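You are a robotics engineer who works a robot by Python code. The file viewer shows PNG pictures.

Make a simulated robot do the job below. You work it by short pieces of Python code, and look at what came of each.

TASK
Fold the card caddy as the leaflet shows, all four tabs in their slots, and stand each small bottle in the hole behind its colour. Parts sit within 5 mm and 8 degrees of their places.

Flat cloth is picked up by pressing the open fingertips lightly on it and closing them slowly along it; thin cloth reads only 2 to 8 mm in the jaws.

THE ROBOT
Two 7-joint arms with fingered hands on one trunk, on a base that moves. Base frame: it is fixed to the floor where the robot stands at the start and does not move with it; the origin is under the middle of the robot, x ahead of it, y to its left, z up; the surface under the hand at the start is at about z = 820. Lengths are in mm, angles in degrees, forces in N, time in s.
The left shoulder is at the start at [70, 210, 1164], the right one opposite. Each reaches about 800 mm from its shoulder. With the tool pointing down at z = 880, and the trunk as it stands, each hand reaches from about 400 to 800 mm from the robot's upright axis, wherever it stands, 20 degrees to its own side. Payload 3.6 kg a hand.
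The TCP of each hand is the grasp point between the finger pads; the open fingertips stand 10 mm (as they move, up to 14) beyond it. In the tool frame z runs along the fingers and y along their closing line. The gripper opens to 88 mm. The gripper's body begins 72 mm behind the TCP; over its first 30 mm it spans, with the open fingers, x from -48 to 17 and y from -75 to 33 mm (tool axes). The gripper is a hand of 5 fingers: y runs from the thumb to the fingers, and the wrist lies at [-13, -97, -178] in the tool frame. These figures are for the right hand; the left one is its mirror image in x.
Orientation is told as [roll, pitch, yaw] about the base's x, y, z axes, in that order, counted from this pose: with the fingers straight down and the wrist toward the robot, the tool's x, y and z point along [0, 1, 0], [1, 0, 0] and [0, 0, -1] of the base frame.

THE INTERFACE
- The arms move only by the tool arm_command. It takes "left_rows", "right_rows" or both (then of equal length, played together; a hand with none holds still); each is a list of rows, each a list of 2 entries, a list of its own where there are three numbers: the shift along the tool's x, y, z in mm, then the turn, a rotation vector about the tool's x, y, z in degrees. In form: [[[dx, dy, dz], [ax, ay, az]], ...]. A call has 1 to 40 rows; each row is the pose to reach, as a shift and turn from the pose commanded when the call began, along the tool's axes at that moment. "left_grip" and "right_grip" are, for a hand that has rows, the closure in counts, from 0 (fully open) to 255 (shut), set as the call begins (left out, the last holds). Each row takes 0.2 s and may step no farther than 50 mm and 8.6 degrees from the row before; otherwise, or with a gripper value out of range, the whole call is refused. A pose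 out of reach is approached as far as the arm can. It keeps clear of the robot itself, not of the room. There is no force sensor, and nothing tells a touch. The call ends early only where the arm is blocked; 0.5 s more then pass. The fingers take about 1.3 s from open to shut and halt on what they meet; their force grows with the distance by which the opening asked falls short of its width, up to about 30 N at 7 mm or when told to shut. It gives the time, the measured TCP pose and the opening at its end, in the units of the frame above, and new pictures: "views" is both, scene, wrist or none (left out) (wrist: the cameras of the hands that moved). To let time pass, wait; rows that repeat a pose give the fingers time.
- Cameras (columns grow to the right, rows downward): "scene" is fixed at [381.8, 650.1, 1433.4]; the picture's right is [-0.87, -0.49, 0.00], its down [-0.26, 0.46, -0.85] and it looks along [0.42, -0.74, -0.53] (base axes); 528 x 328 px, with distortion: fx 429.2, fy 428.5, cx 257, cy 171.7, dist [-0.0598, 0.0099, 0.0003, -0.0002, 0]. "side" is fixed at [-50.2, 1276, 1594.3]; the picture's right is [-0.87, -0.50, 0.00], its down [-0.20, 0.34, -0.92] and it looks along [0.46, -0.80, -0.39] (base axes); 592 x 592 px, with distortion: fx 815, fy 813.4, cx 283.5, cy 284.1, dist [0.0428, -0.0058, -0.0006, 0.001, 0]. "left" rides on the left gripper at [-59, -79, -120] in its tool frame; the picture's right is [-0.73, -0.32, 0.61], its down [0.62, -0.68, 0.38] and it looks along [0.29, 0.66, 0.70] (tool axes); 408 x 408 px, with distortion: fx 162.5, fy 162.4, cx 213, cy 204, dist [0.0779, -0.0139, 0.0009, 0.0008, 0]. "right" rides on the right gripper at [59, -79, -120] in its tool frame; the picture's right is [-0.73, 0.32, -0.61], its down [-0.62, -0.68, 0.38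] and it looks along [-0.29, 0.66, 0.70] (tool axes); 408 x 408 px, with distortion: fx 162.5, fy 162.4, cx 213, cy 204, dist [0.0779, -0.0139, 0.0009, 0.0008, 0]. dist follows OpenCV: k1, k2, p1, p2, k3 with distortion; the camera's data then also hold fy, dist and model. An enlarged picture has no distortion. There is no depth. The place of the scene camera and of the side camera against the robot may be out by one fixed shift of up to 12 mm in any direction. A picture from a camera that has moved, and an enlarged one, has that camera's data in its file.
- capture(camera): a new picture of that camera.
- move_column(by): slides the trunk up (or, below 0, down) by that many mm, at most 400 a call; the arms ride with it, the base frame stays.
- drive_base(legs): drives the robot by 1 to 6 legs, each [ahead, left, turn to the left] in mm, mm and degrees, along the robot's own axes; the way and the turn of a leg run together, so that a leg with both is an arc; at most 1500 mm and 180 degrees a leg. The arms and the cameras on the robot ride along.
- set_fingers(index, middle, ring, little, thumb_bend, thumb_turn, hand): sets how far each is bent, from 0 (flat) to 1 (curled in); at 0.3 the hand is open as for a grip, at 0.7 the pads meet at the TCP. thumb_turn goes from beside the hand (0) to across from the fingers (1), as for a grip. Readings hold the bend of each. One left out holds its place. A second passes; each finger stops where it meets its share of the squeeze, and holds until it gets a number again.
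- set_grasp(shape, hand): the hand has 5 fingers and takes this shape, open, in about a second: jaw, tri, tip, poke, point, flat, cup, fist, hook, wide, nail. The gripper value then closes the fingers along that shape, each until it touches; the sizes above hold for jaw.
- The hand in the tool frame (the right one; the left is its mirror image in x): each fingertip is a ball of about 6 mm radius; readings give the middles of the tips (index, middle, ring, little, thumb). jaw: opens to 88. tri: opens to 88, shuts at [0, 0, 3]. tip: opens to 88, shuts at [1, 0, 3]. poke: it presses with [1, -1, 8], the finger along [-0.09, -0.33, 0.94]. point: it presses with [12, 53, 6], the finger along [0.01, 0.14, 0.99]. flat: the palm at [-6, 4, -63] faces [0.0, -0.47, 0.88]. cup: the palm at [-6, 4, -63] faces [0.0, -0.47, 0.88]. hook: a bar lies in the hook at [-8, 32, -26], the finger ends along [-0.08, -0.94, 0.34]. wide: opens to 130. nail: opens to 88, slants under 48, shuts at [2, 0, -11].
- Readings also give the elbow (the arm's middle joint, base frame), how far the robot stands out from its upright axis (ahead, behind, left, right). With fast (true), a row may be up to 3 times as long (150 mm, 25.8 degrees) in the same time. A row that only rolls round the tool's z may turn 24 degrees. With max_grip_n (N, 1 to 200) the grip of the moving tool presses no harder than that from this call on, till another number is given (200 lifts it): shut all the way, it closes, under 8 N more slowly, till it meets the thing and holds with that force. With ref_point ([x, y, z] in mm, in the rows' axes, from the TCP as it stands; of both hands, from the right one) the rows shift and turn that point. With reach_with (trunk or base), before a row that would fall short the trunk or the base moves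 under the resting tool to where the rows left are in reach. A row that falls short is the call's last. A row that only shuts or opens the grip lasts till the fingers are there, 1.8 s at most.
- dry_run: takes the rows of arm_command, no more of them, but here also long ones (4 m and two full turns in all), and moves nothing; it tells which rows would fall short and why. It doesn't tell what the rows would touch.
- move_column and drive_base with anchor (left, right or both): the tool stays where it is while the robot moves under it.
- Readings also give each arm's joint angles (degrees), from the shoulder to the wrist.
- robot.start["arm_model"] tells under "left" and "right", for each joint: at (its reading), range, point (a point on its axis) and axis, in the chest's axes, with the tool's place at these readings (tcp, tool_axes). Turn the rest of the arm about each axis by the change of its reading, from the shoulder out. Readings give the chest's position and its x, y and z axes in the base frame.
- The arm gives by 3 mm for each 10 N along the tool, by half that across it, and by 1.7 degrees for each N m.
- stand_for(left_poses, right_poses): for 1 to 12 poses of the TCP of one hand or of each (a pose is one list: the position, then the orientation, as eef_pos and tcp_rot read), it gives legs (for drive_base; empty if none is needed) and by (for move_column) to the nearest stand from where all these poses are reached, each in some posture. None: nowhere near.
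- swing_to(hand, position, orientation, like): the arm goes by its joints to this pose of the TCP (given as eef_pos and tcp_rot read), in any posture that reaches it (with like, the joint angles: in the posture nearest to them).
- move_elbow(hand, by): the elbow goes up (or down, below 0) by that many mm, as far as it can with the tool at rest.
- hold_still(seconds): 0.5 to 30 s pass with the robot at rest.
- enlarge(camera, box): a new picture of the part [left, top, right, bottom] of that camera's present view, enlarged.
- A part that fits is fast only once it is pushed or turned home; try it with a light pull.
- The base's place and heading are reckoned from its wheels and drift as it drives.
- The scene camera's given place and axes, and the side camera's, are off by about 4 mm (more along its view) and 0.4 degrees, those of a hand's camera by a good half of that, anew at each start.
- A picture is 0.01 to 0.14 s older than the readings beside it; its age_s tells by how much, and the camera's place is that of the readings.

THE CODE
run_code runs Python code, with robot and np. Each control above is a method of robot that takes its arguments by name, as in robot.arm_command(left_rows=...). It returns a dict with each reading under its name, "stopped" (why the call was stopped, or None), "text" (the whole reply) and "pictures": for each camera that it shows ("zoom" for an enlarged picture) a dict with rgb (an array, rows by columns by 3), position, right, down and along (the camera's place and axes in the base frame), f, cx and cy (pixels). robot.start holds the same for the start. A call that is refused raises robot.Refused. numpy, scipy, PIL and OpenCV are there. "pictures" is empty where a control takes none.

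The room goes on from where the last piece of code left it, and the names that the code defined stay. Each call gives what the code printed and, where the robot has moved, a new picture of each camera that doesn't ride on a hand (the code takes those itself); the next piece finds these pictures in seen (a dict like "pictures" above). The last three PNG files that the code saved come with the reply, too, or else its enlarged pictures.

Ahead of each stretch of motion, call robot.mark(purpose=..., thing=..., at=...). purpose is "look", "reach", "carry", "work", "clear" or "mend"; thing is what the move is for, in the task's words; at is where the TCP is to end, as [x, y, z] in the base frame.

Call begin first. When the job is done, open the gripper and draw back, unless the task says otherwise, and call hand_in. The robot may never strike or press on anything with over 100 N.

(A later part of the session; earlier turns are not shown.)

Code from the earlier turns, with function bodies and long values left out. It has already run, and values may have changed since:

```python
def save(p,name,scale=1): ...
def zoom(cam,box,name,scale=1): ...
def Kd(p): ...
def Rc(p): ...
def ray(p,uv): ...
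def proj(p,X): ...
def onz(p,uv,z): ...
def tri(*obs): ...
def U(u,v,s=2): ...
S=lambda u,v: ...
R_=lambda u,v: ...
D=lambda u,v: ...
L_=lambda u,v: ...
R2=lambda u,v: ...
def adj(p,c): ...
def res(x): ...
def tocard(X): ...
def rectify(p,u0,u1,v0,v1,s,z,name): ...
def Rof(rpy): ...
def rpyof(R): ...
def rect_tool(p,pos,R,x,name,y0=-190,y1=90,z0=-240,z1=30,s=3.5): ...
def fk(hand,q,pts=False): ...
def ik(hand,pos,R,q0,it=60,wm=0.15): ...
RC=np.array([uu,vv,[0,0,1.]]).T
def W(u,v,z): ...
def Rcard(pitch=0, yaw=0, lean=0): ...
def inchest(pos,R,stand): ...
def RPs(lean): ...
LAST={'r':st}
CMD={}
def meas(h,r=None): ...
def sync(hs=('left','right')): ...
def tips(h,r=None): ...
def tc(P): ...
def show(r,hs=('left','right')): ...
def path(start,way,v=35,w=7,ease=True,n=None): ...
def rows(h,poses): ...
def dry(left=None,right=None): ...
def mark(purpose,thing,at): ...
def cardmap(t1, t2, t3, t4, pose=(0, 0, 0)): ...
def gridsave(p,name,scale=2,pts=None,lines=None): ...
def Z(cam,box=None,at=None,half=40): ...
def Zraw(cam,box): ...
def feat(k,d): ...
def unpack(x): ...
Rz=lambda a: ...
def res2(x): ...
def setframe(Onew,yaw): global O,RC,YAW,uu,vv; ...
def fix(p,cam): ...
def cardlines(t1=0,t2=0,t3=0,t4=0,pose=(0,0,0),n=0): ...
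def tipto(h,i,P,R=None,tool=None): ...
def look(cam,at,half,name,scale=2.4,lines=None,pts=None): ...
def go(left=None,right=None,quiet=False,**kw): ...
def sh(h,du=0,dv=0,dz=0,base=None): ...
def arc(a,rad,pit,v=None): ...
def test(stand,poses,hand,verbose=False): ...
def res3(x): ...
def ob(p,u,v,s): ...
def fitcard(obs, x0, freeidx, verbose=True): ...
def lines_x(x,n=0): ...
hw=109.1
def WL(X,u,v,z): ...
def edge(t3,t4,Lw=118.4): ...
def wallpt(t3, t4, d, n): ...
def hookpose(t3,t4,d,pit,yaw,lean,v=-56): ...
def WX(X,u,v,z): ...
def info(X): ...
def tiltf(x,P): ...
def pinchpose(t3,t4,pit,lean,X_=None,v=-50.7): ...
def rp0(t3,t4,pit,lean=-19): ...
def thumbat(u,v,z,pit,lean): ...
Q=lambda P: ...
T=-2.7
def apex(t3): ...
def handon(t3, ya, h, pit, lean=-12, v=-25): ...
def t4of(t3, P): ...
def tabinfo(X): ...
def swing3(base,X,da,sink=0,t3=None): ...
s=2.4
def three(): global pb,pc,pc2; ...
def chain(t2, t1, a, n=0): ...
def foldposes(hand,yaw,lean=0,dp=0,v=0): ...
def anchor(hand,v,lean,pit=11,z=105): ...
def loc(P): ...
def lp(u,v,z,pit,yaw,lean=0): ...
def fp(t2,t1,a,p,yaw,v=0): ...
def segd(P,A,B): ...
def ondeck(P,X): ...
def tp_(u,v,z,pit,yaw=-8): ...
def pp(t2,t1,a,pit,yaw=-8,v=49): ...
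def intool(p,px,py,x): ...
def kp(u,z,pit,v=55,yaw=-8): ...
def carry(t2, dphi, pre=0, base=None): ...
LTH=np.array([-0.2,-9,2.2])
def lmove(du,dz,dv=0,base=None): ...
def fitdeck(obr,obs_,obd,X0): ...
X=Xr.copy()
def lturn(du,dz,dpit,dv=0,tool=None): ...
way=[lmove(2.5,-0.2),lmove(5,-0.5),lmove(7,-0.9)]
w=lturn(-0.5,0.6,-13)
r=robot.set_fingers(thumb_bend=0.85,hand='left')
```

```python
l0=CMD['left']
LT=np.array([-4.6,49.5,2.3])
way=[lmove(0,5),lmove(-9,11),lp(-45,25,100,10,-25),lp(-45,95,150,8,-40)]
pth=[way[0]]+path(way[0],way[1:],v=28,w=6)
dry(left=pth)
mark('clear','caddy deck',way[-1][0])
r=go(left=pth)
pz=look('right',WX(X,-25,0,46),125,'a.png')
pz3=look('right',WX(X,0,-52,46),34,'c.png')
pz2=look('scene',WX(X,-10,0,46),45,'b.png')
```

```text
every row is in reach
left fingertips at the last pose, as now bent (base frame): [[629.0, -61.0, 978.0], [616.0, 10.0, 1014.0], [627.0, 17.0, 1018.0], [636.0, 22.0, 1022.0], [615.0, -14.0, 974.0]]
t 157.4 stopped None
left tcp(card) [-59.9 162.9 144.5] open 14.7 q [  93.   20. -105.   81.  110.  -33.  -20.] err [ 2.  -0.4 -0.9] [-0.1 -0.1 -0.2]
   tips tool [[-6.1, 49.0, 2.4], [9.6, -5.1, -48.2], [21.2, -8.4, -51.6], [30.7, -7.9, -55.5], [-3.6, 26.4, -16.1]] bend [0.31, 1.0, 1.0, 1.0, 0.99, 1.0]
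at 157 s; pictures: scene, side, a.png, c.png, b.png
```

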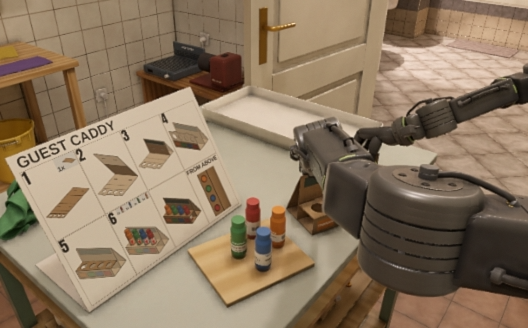

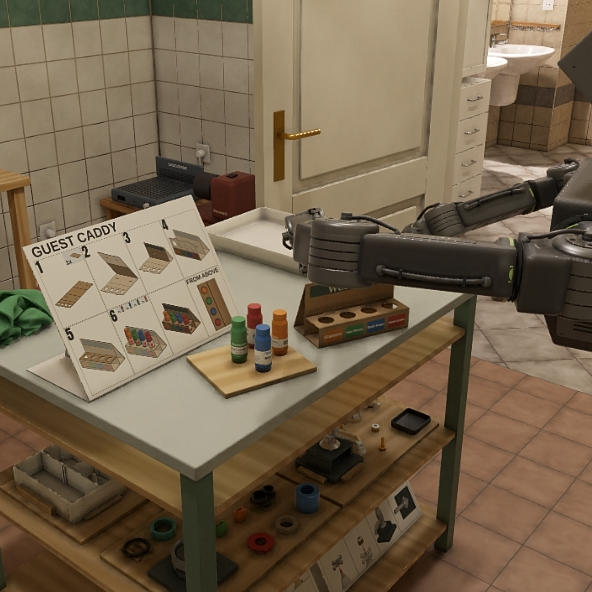

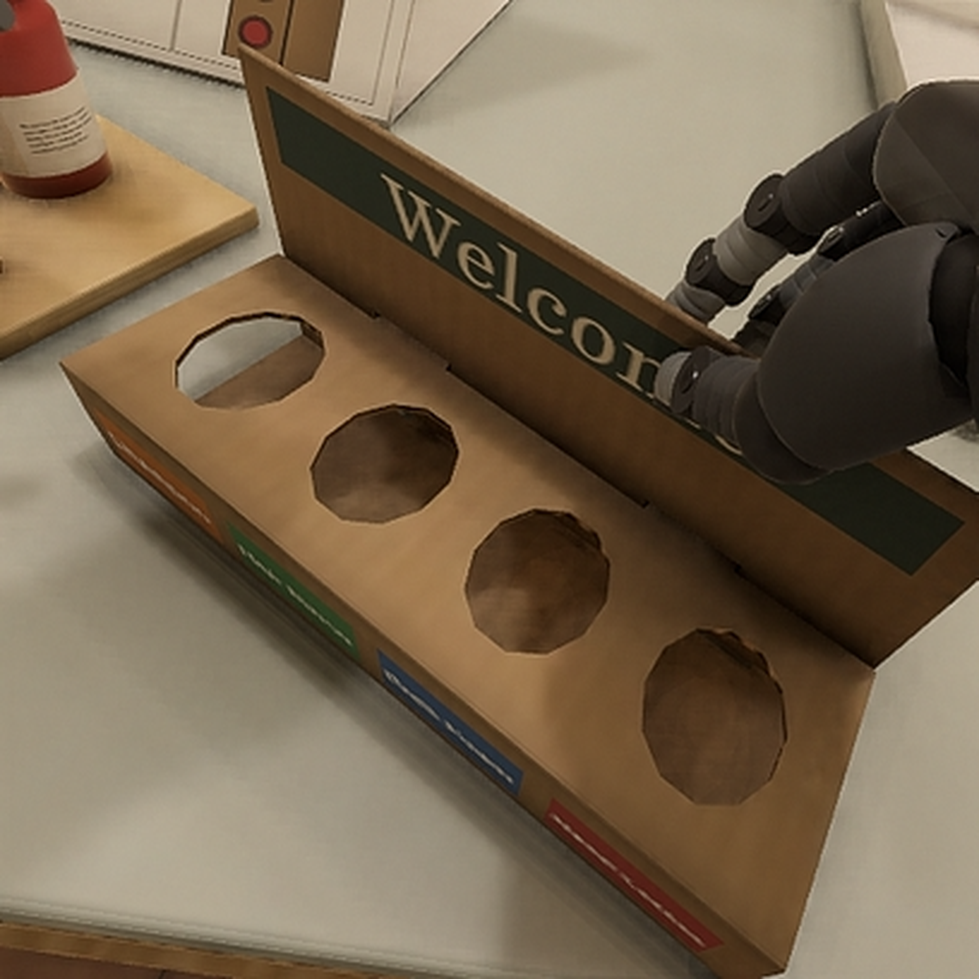

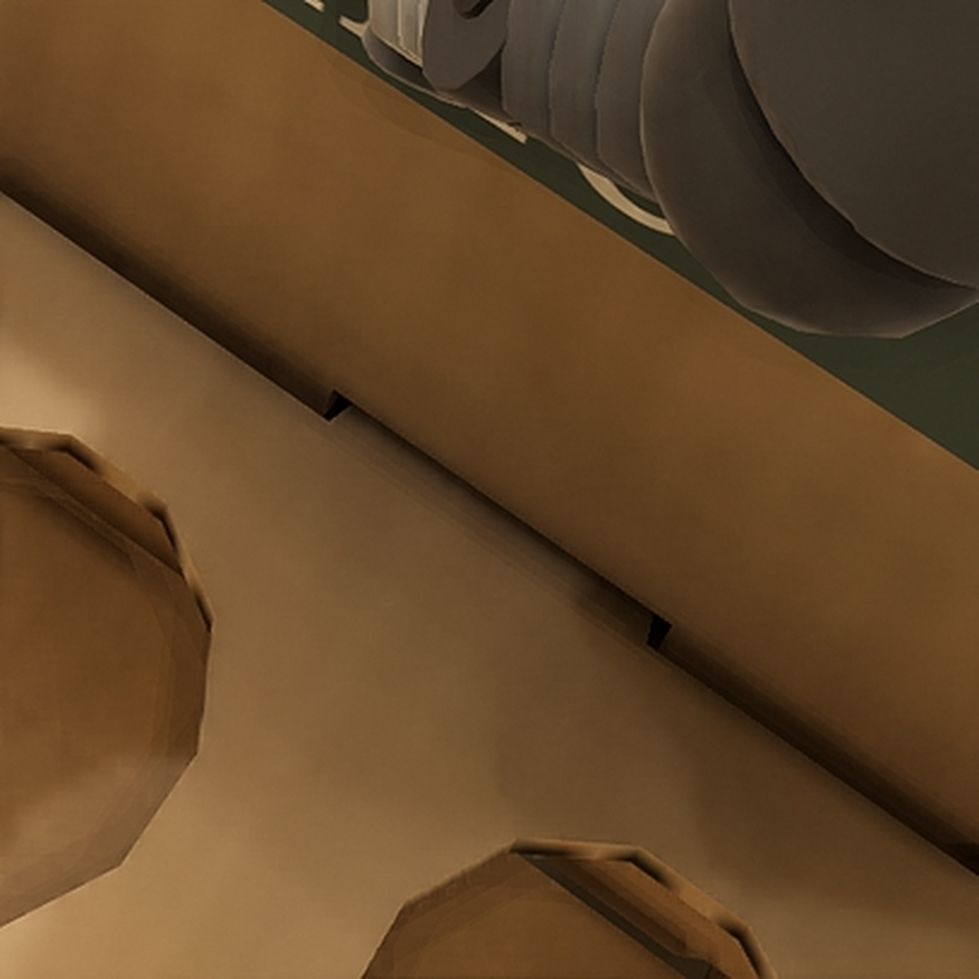

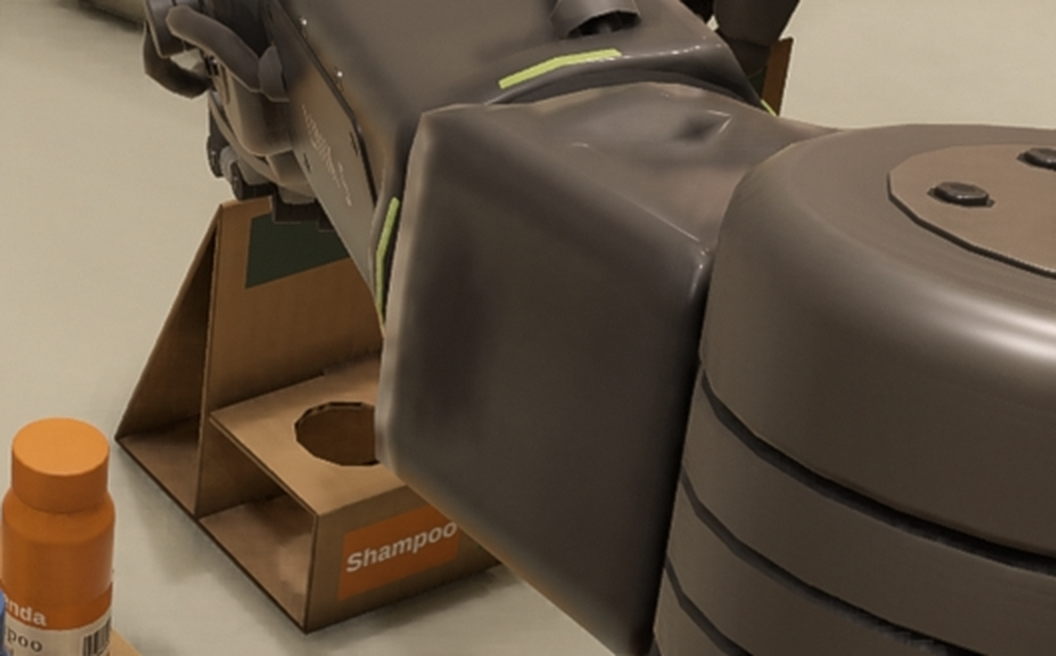

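```python
ps=look('side',WX(X,-15,112,35),26,'a.png')
pa=look('scene',WX(X,-10,112,35),20,'b.png')
pl=look('left',WX(X,-20,10,46),90,'c.png')
```

```text
at 157 s; pictures: a.png, b.png, c.png
```

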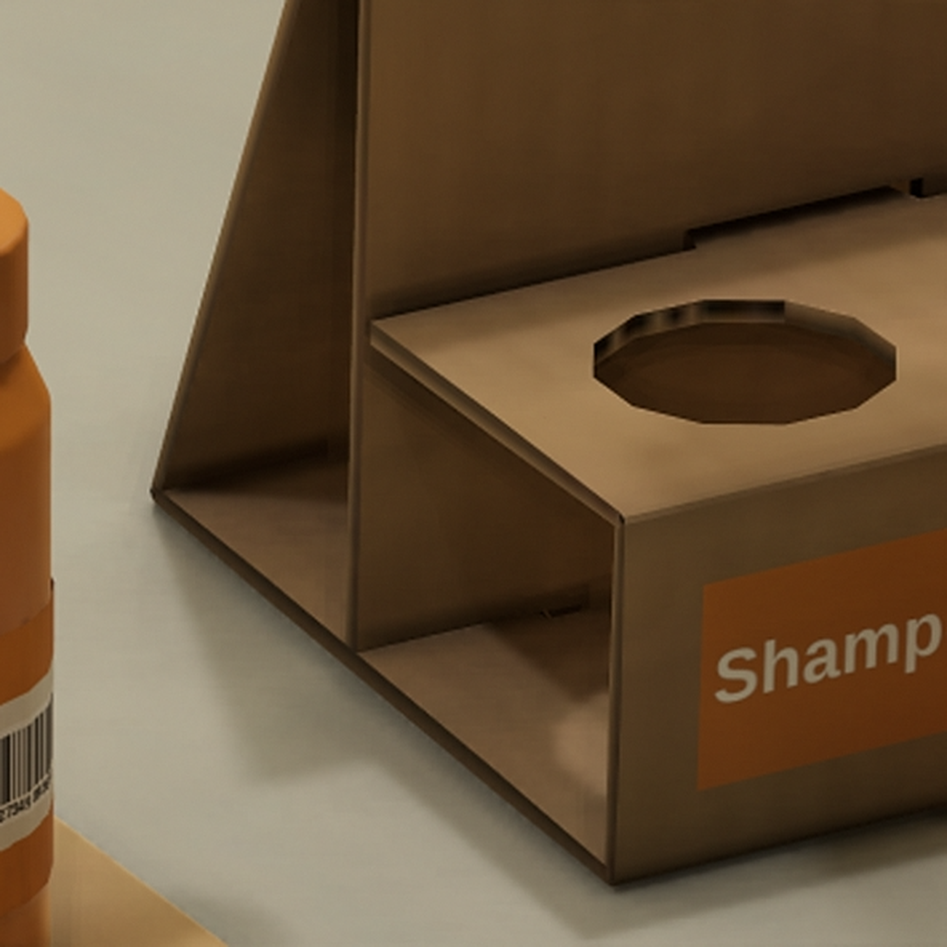

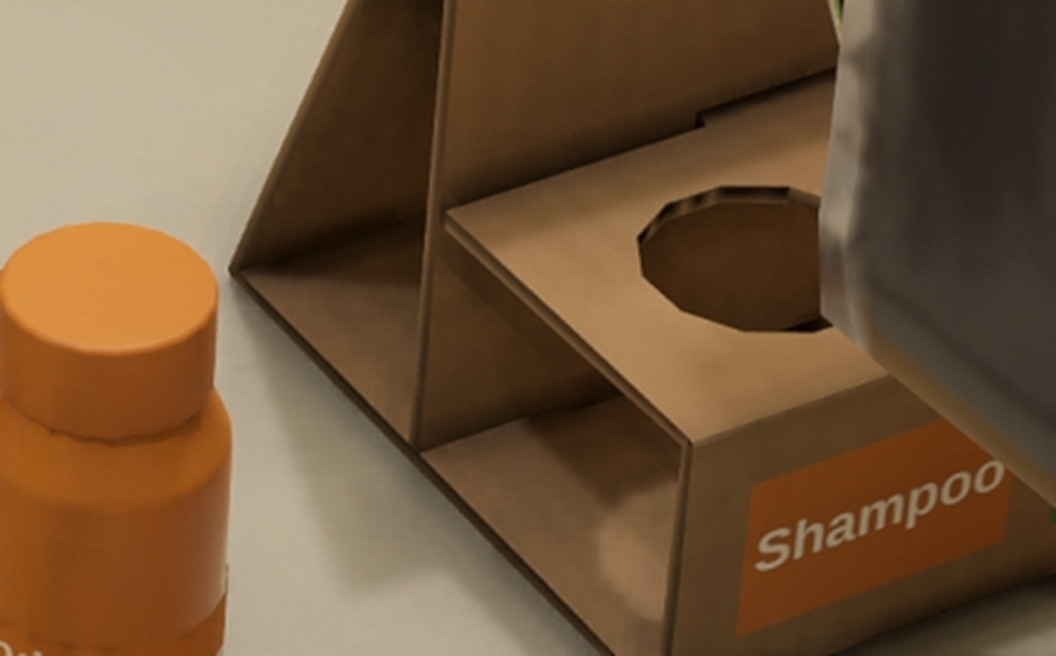

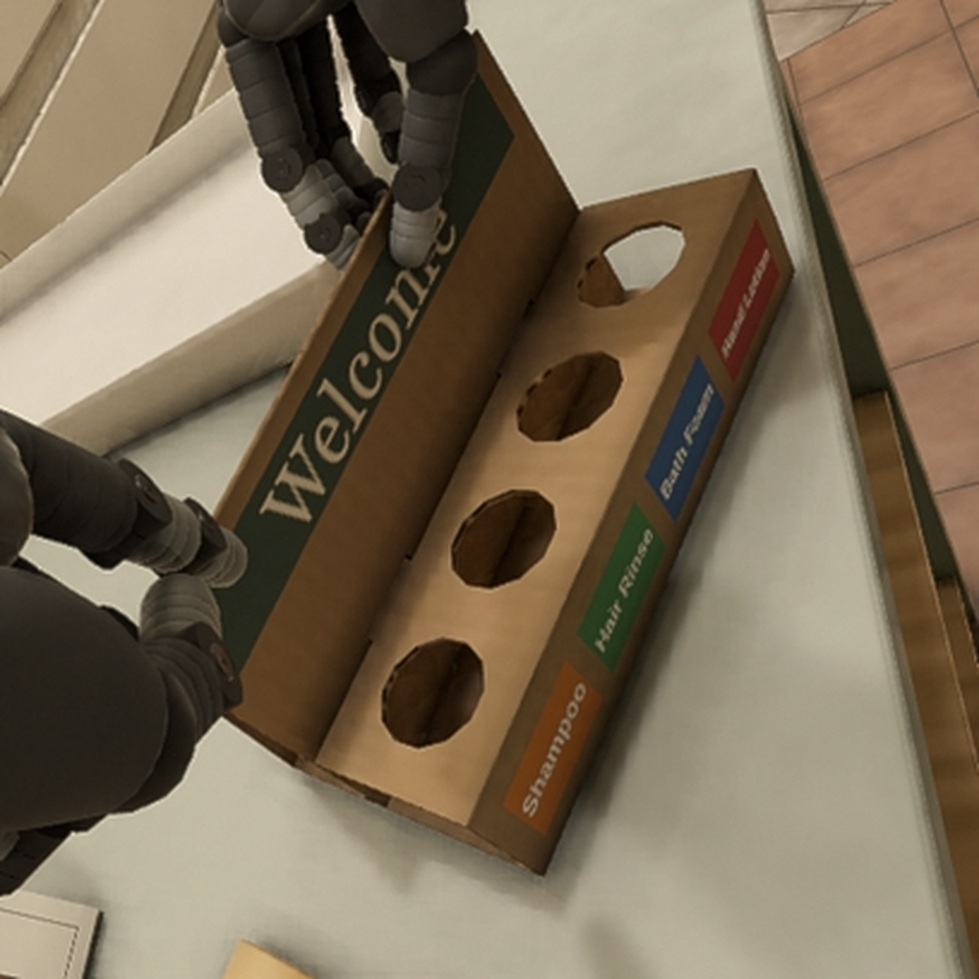

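```python
obd=[(*ob(ps,371,321,1.6),(-162.9,hw,T)),(*ob(ps,371,339,1.6),(-162.9,hw,0)),(*ob(ps,619,512,1.6),(-105,hw,T)),(*ob(ps,625,522,1.6),(-104.8,hw,T)),(*ob(ps,617,880,1.6),(-59.1,hw,T)),(*ob(ps,357,652,1.6),(297.9,hw,T)),(*ob(ps,152,490,1.6),(48.6,hw,T)),(*ob(ps,686,231,1.6),(253,67.8,T)),(*ob(ps,920,178,1.6),(253,35.8,T))]
X0=X.copy(); X0[0]=91; X0[1]=89; X0[6]=-21; X0[4]=-17
Xd=fitcard(obd,X0,[0,1,4,5,6,8]); print(chain(Xd[1],Xd[0],58))
obr=[(*ob(pz,61,364,s),(-104.95,hw,T)),(*ob(pz,278,253,s),(-162.9,hw,T)),(*ob(pz,875,670,s),(-162.9,-hw,T)),(*ob(pz,238,43,s),(179.7,hw,T)),(*ob(pz,110,449,s),(-59.1,hw,T)),(*ob(pz3,336,390,s),(253,-35.8,T)),(*ob(pz3,671,623,s),(253,-67.8,T)),(*ob(pz3,327,421,s),(-162.9,-36.8,T)),(*ob(pz3,647,644,s),(-162.9,-66.8,T))]
Xr=fitcard(obr,Xd,[0,1,4,5,6,8]); print(chain(Xr[1],Xr[0],58))
obl=[(*ob(pl,754,168,s),(-104.95,-hw,T)),(*ob(pl,795,272,s),(-59.1,-hw,T)),(*ob(pl,580,210,s),(-162.9,-hw,T)),(*ob(pl,317,761,s),(-162.9,hw,T)),(*ob(pl,470,827,s),(-104.95,hw,T)),(*ob(pl,545,874,s),(-59.1,hw,T)),(*ob(pl,477,31,s),(179.7,-hw,T))]
Xl=fitcard(obl,Xd,[4,5,6,8])
```

```text
t1,t2,t3,t4,u,v,yaw,tilt,dz [ 93.7  87.7 112.2 158.4 -19.8  17.3 -21.6   0.    0.7   0. ] res mm [0.2 0.2 0.5 0.3 0.6 0.5 0.8 0.7 0.3]
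[-2.9 43.2]
t1,t2,t3,t4,u,v,yaw,tilt,dz [ 94.1  87.3 112.2 158.4 -19.1  13.1 -21.7   0.    0.5   0. ] res mm [1.2 0.1 0.3 0.5 2.7 0.5 0.2 0.1 0.1]
[-3.2 43.1]
t1,t2,t3,t4,u,v,yaw,tilt,dz [ 93.7  87.7 112.2 158.4 -20.5  13.2 -21.5   0.    0.9   0. ] res mm [0.8 0.6 1.  0.4 1.4 1.  0.2]
at 157 s; pictures: none, as the robot has not moved
```

```python
X=Xr.copy(); X[0]=93.8; X[1]=87.6; X[4]=-19.5; X[5]=13.2; X[6]=-21.6; X[8]=0; e=RC@Rz(X[6])
def rp_(u,v,z,pit,lean): return (WX(X,u,v,z),Rcard(pit,X[6],lean))
print(loc(CMD['right'][0]))
rway=[rp_(0,-45,116,9,-30),rp_(-8,-105,112,4,-40),rp_(-26,-132,80,0,-52),rp_(-30.5,-122,54,0,-58),rp_(-30.5,-96,39.5,0,-58)]
dry(right=path(CMD['right'],rway,v=24,w=6))
def handsph(y):
    k=(y-10)/40
    S=[((-5,y,2.5),6.3),((9,y,3),6.3),((0,-y,2),7)]
    for x in (-6.5,8): S+=[((x,19.6+29*k,-7.3-7*k),7.8),((x,28+13*k,-27-7*k),9),((x,22,-46),9),((x-1,17,-64),11)]
    S+=[((0,-y-9+4*k,-14),8.5),((0,-y*0.5-27,-40),11),((0,-35,-75),14),((21,13,-30),8.5),((21,-8,-33),7.5),((33,8,-36),8),((32,-9,-40),7.5),((38,10,-62),11),((30,-15,-85),18),((5,-15,-90),24),((-59,-79,-120),24),((13,-97,-178),50)]
    return np.array([s_[0] for s_ in S],float),np.array([s_[1] for s_ in S])
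def clear(R,y,ztcp=80):
    C,rad=handsph(y); P=C@(e.T@R).T+[-31,0,ztcp]
    wall=np.where(P[:,2]<121,-1.6-P[:,0],np.hypot(np.minimum(P[:,0]+1.6,0),P[:,2]-121))-rad
    out=[wall.min()]
    for vv in (-51.7,51.7):
        d=np.hypot(P[:,0]+31,P[:,1]-vv); out.append((np.hypot(np.maximum(d-13,0),np.maximum(P[:,2]-90,0))-rad).min())
    return np.round(out,0)
cur=(48.8,33,2.7,1189)
for yaw in (-50,-65,-80,-95):
    for lean in (0,-15,-30,-40):
        R=Rcard(0,X[6]+yaw,lean)
        print(yaw,lean,'wall,right,left clear',clear(R,22),'ik',test(cur,[(WX(X,-31,v,z),R) for v,z in ((78,135),(78,80),(-78,135),(-78,80))],'left'))
```

```text
[[ -1.  -36.8 104.5]]
every row is in reach
right fingertips at the last pose, as now bent (base frame): [[558.0, -222.0, 865.0], [553.0, -230.0, 849.0], [546.0, -237.0, 841.0], [534.0, -248.0, 836.0], [543.0, -217.0, 861.0]]
-50 0 wall,right,left clear [-9.  8. 14.] ik [16. 13.  3.  0.]
-50 -15 wall,right,left clear [-1.  6. 17.] ik [25. 23.  8.  7.]
-50 -30 wall,right,left clear [ 2.  3. 17.] ik [29. 28. 10.  9.]
-50 -40 wall,right,left clear [ 2. -1. 16.] ik [30. 29. 10.  9.]
-65 0 wall,right,left clear [-12.   3.   7.] ik [ -9. -17.  -9. -12.]
-65 -15 wall,right,left clear [-2.  2. 10.] ik [22. 20.  7.  5.]
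-65 -30 wall,right,left clear [ 5.  1. 12.] ik [30. 28. 12. 11.]
-65 -40 wall,right,left clear [ 6. -1. 12.] ik [33. 32. 14. 14.]
-80 0 wall,right,left clear [-12.   2.   2.] ik [-34. -42. -28. -37.]
-80 -15 wall,right,left clear [-2.  2.  4.] ik [14. 11.  3.  0.]
-80 -30 wall,right,left clear [10.  2.  5.] ik [27. 25. 12. 11.]
-80 -40 wall,right,left clear [11.  2.  6.] ik [33. 30. 16. 15.]
-95 0 wall,right,left clear [-11.   3.   2.] ik [-47. -53. -42. -48.]
-95 -15 wall,right,left clear [-0.  2.  1.] ik [-14. -22.  -4. -13.]
-95 -30 wall,right,left clear [13.  3.  1.] ik [17. 18.  9.  7.]
-95 -40 wall,right,left clear [16.  3.  1.] ik [26. 25. 15. 13.]
at 157 s; pictures: scene, side
```

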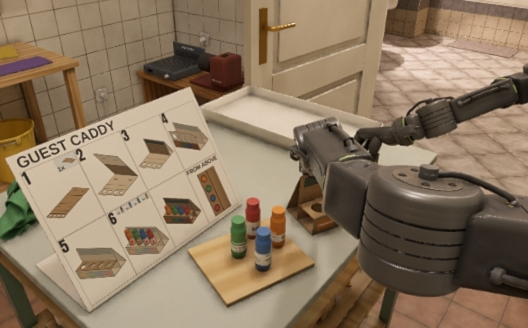

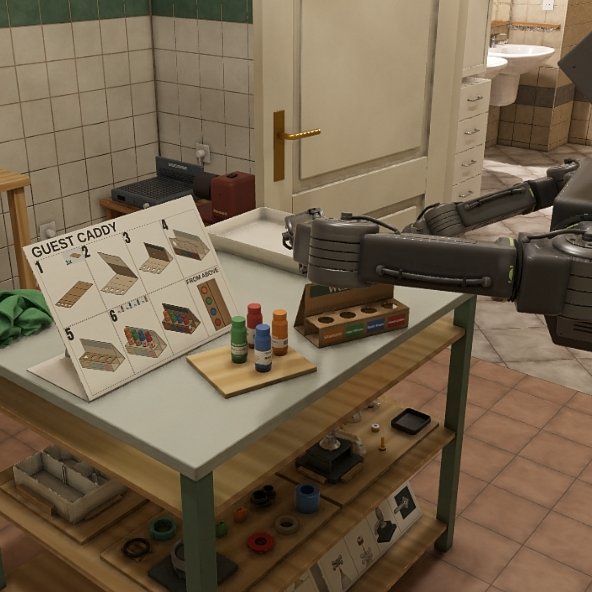

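```python
up=(meas('right')[0]+[0,0,1.0],CMD['right'][1])
pth=[up,up]+path(up,rway[:4],v=22,w=6)
mark('reach','caddy right end, to press the deck tabs home',rway[3][0])
r=go(right=pth,right_grip=38,max_grip_n=200)
print(loc(tips('right')).round(1))
pr=Z('right'); save(pr,'a.png',2.4)
pz=look('right',WX(X,-25,-105,35),75,'b.png')
pl=look('left',WX(X,-20,-100,46),50,'c.png')
```

```text
t 160.9 stopped None
right tcp(card) [-94.2 -88.4  53.8] open 73.8 q [ -4.  79. -36. 116. -35. -23. 174.] err [-1.4  0.6 -0.2] [0.1 0.1 0.1]
   tips tool [[5.4, 43.7, 3.2], [-9.3, 44.8, 4.4], [-22.7, 44.6, 0.9], [-35.6, 43.9, -14.6], [-0.1, -43.3, 1.8]] bend [0.36, 0.36, 0.36, 0.36, 0.37, 0.98]
[[  11.7 -116.4   56.6]
 [  12.7 -123.1   43.5]
 [  12.5 -133.2   33.9]
 [  11.9 -153.1   31.2]
 [ -75.3 -120.5   52.8]]
at 161 s; pictures: scene, side, a.png, b.png, c.png
```

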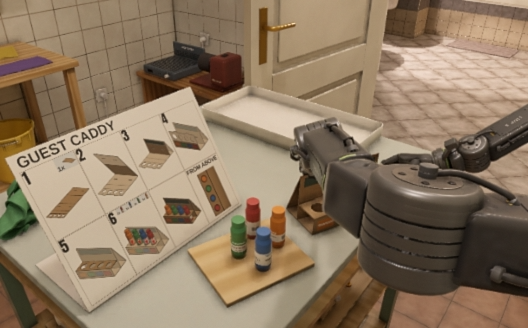

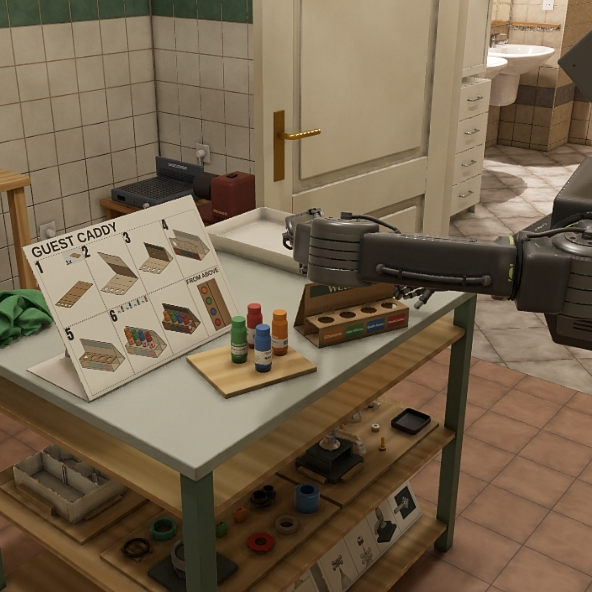

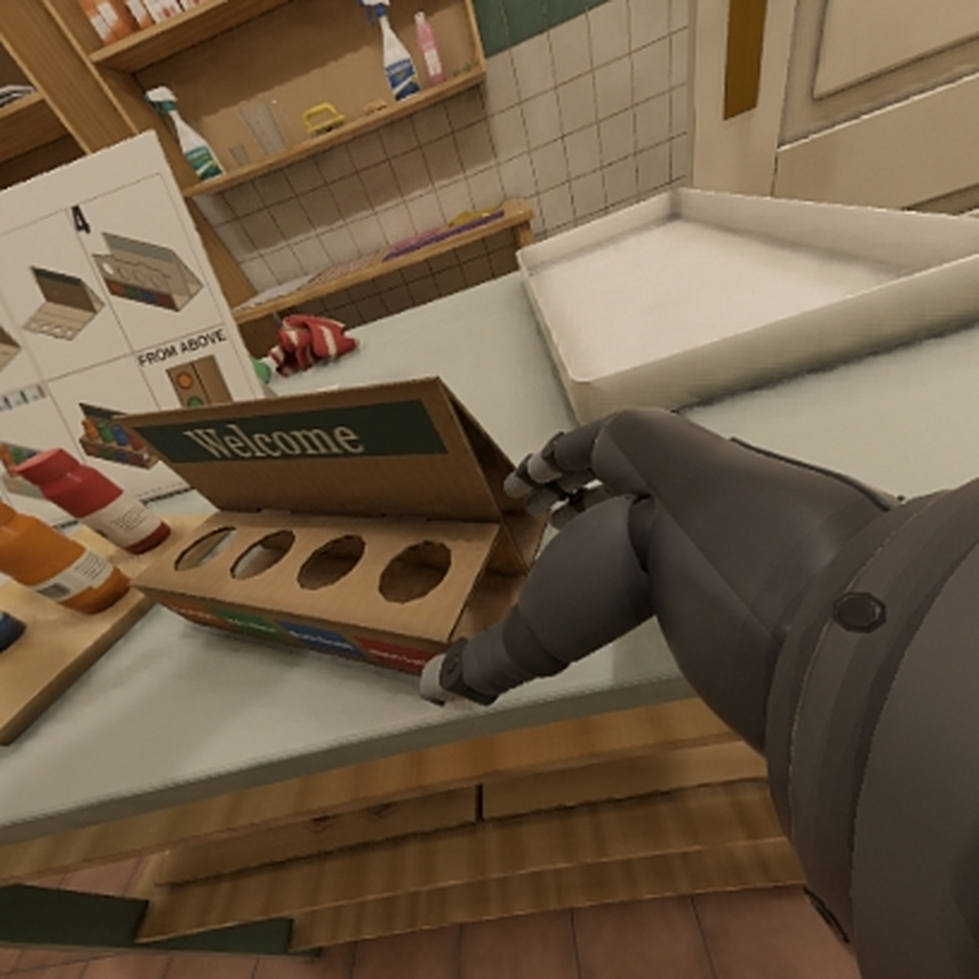

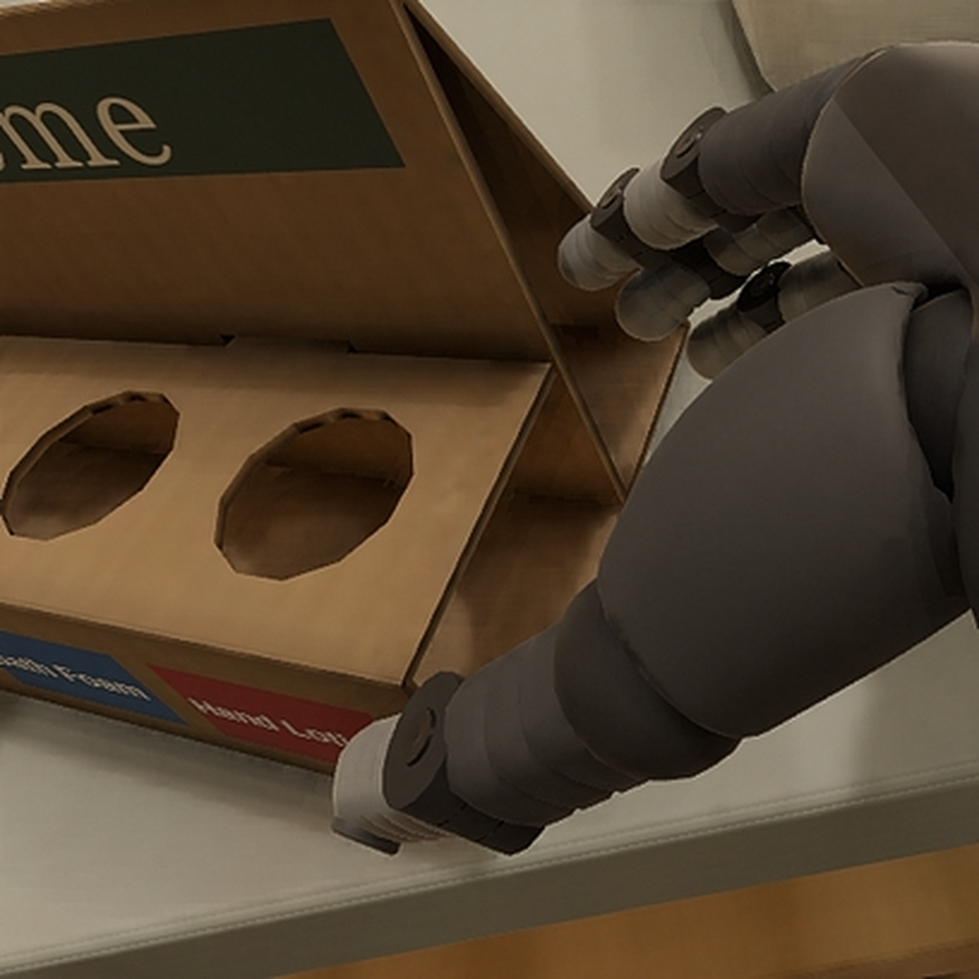

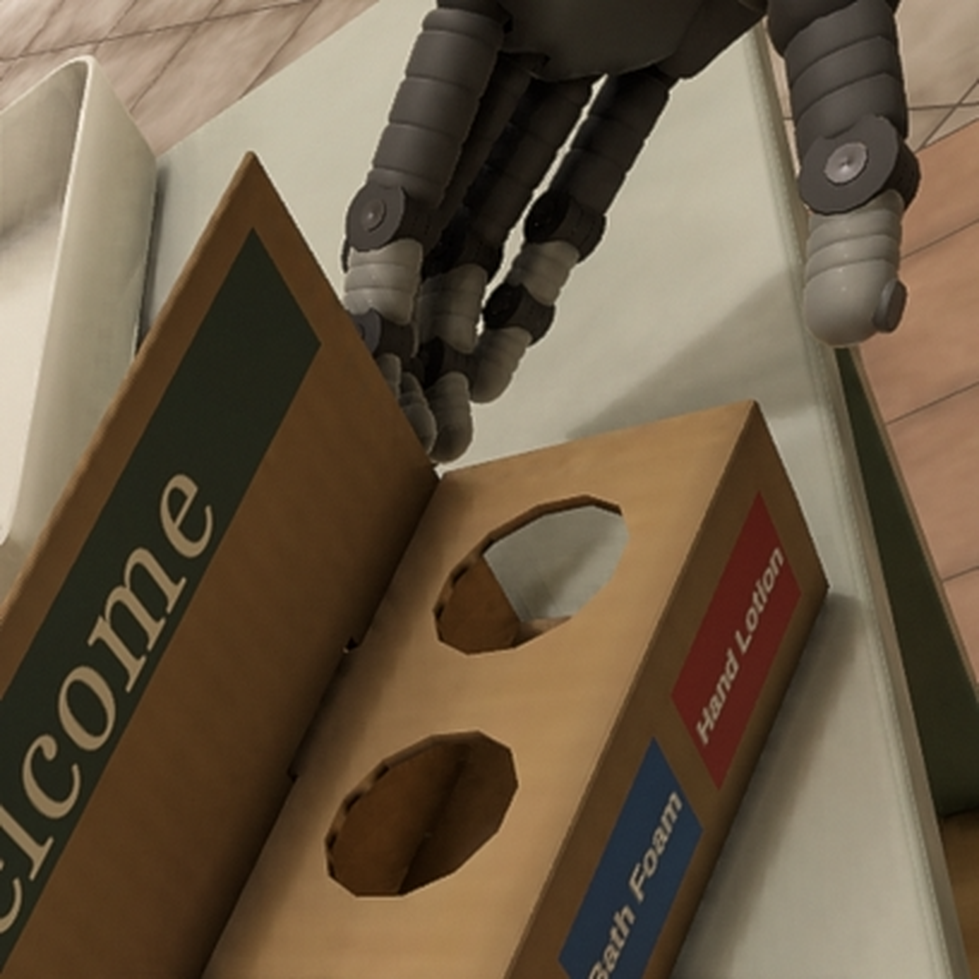

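```python
obr=[(*ob(pz,549,363,s),(-162.9,-hw,T)),(*ob(pz,406,687,s),(-104.95,-hw,T)),(*ob(pz,220,334,s),(253,-35.8,T)),(*ob(pz,349,339,s),(253,-67.8,T)),(*ob(pz,623,503,s),(297.9,-hw,T)),(*ob(pr,439,377,s),(179.7,-hw,T)),(*ob(pr,113,417,s),(179.7,hw,T)),(*ob(pr,130,582,s),(-104.95,hw,T))]
Xr=fitcard(obr,X,[4,5,6,8])
X[4:7]=Xr[4:7]; e=RC@Rz(X[6]); print(loc(tips('right')).round(1))
tgt=rp_(-29.5,-96,39.5,0,-57)
pth=path(CMD['right'],[tgt],v=10)
d=dry(right=pth)
if 'every row' in d['text']:
    mark('reach','caddy right end, to press the deck tabs home',tgt[0])
    r=go(right=pth)
    print(loc(tips('right')).round(1))
    pl0=look('left',WX(X,-20,-80,46),34,'a.png')
    pz0=look('right',WX(X,-25,-105,35),75,'b.png')
```

```text
t1,t2,t3,t4,u,v,yaw,tilt,dz [ 93.8  87.6 112.2 158.4 -19.3  11.4 -21.6   0.   -0.1   0. ] res mm [0.6 1.2 0.3 0.7 0.5 1.  0.5 0.3]
[[  10.9 -114.8   56.6]
 [  12.  -121.5   43.5]
 [  11.8 -131.6   33.9]
 [  11.1 -151.6   31.2]
 [ -76.1 -119.    52.8]]
every row is in reach
right fingertips at the last pose, as now bent (base frame): [[589.0, -245.0, 864.0], [586.0, -252.0, 851.0], [580.0, -260.0, 841.0], [570.0, -277.0, 839.0], [514.0, -201.0, 860.0]]
t 162.4 stopped None
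right tcp(card) [-80.5 -67.5  38.9] open 73.8 q [ -0.  71. -36. 114. -20. -23. 154.] err [ 1.6 -0.6 -0.6] [0.2 0.3 0. ]
   tips tool [[5.4, 43.7, 3.2], [-9.3, 44.8, 4.4], [-22.7, 44.6, 0.9], [-35.6, 43.9, -14.6], [-0.1, -43.3, 1.8]] bend [0.36, 0.36, 0.36, 0.36, 0.37, 0.98]
[[  15.9  -90.4   41.4]
 [  16.9  -97.3   28.4]
 [  16.6 -107.6   19. ]
 [  15.9 -127.6   16.6]
 [ -71.1  -94.5   38.1]]
at 162 s; pictures: scene, side, a.png, b.png
```

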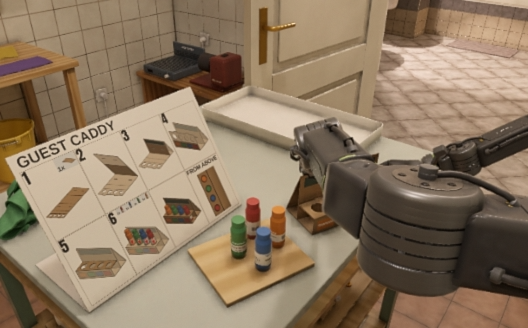

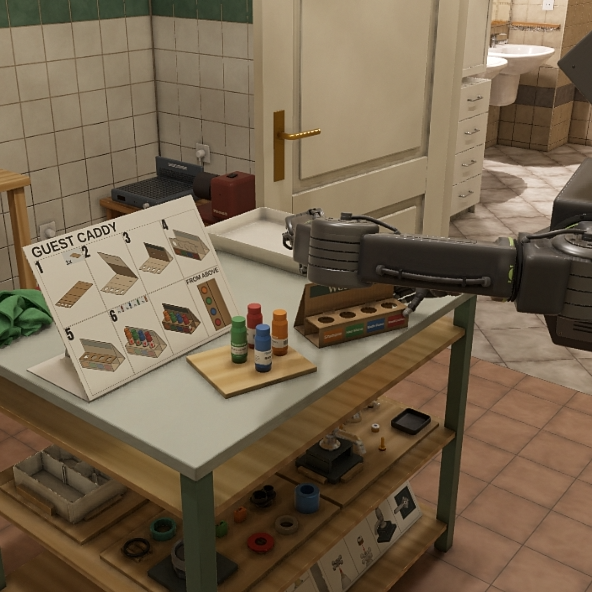

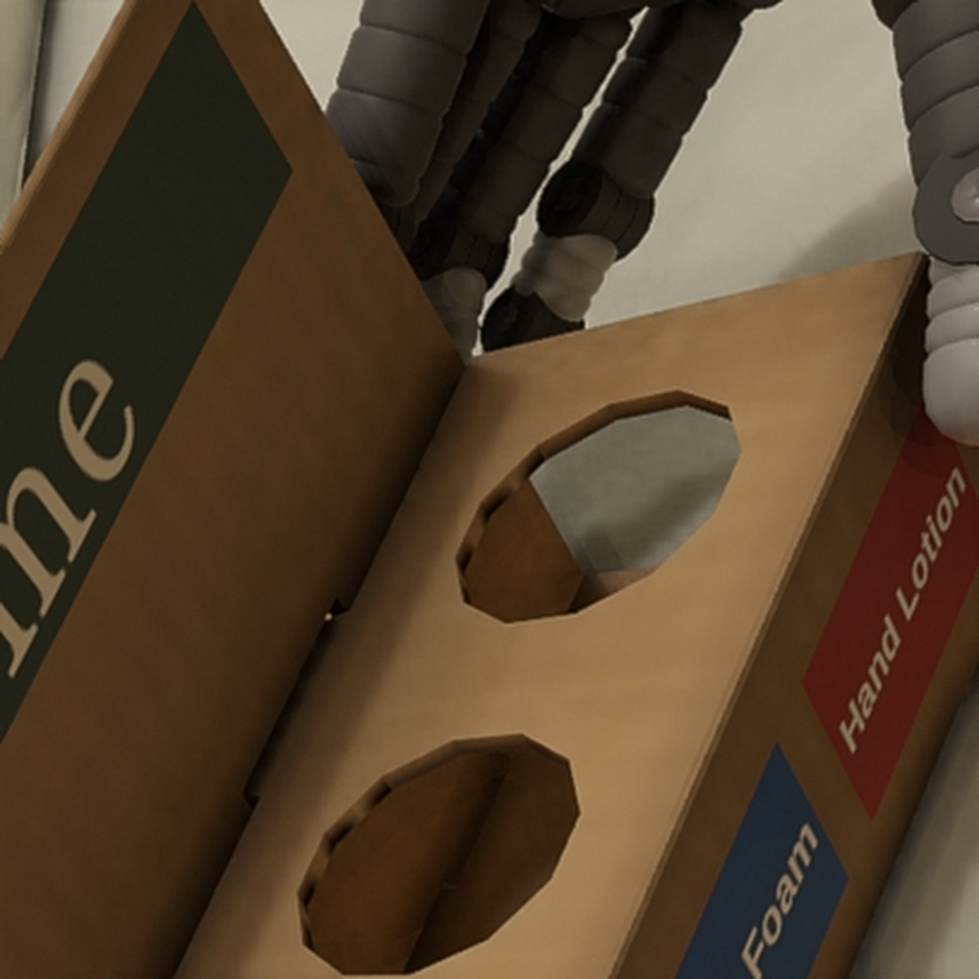

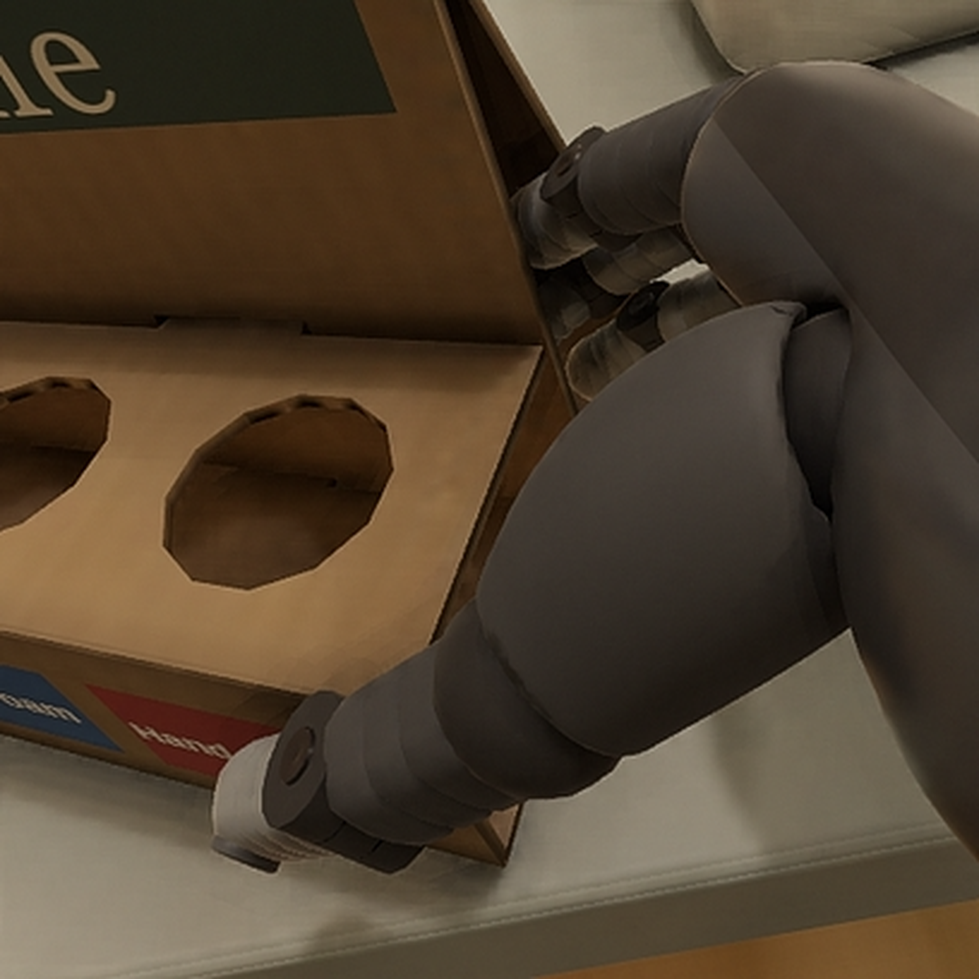

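```python
c=CMD['right']; c2_=(c[0]+e@[-1.5,0,0],c[1])
mark('work','press the deck tabs home',c2_[0])
r=go(right=[c2_]*5,right_grip=255)
print(loc(tips('right')).round(1))
pl1=look('left',WX(X,-20,-80,46),34,'a.png')
pz1=look('right',WX(X,-25,-105,35),75,'b.png')
ps=look('side',WX(X,-15,112,35),26,'c.png')
```

```text
t 163.9 stopped None
right tcp(card) [-81.8 -68.2  39.5] open 54.6 q [ -0.  71. -36. 114. -20. -23. 154.] err [ 1.7 -1.8 -0. ] [0.  0.1 0.1]
   tips tool [[5.1, 34.6, 3.1], [-8.7, 35.1, 2.9], [-23.5, 36.1, 0.2], [-35.0, 31.3, -10.5], [1.5, -34.6, 3.1]] bend [0.44, 0.43, 0.43, 0.49, 0.48, 0.99]
[[   5.8  -91.6   42. ]
 [   6.3  -99.3   30.5]
 [   7.3 -109.6   19.6]
 [   2.5 -124.9   15.8]
 [ -63.4  -93.7   39.1]]
at 164 s; pictures: scene, side, a.png, b.png, c.png
```

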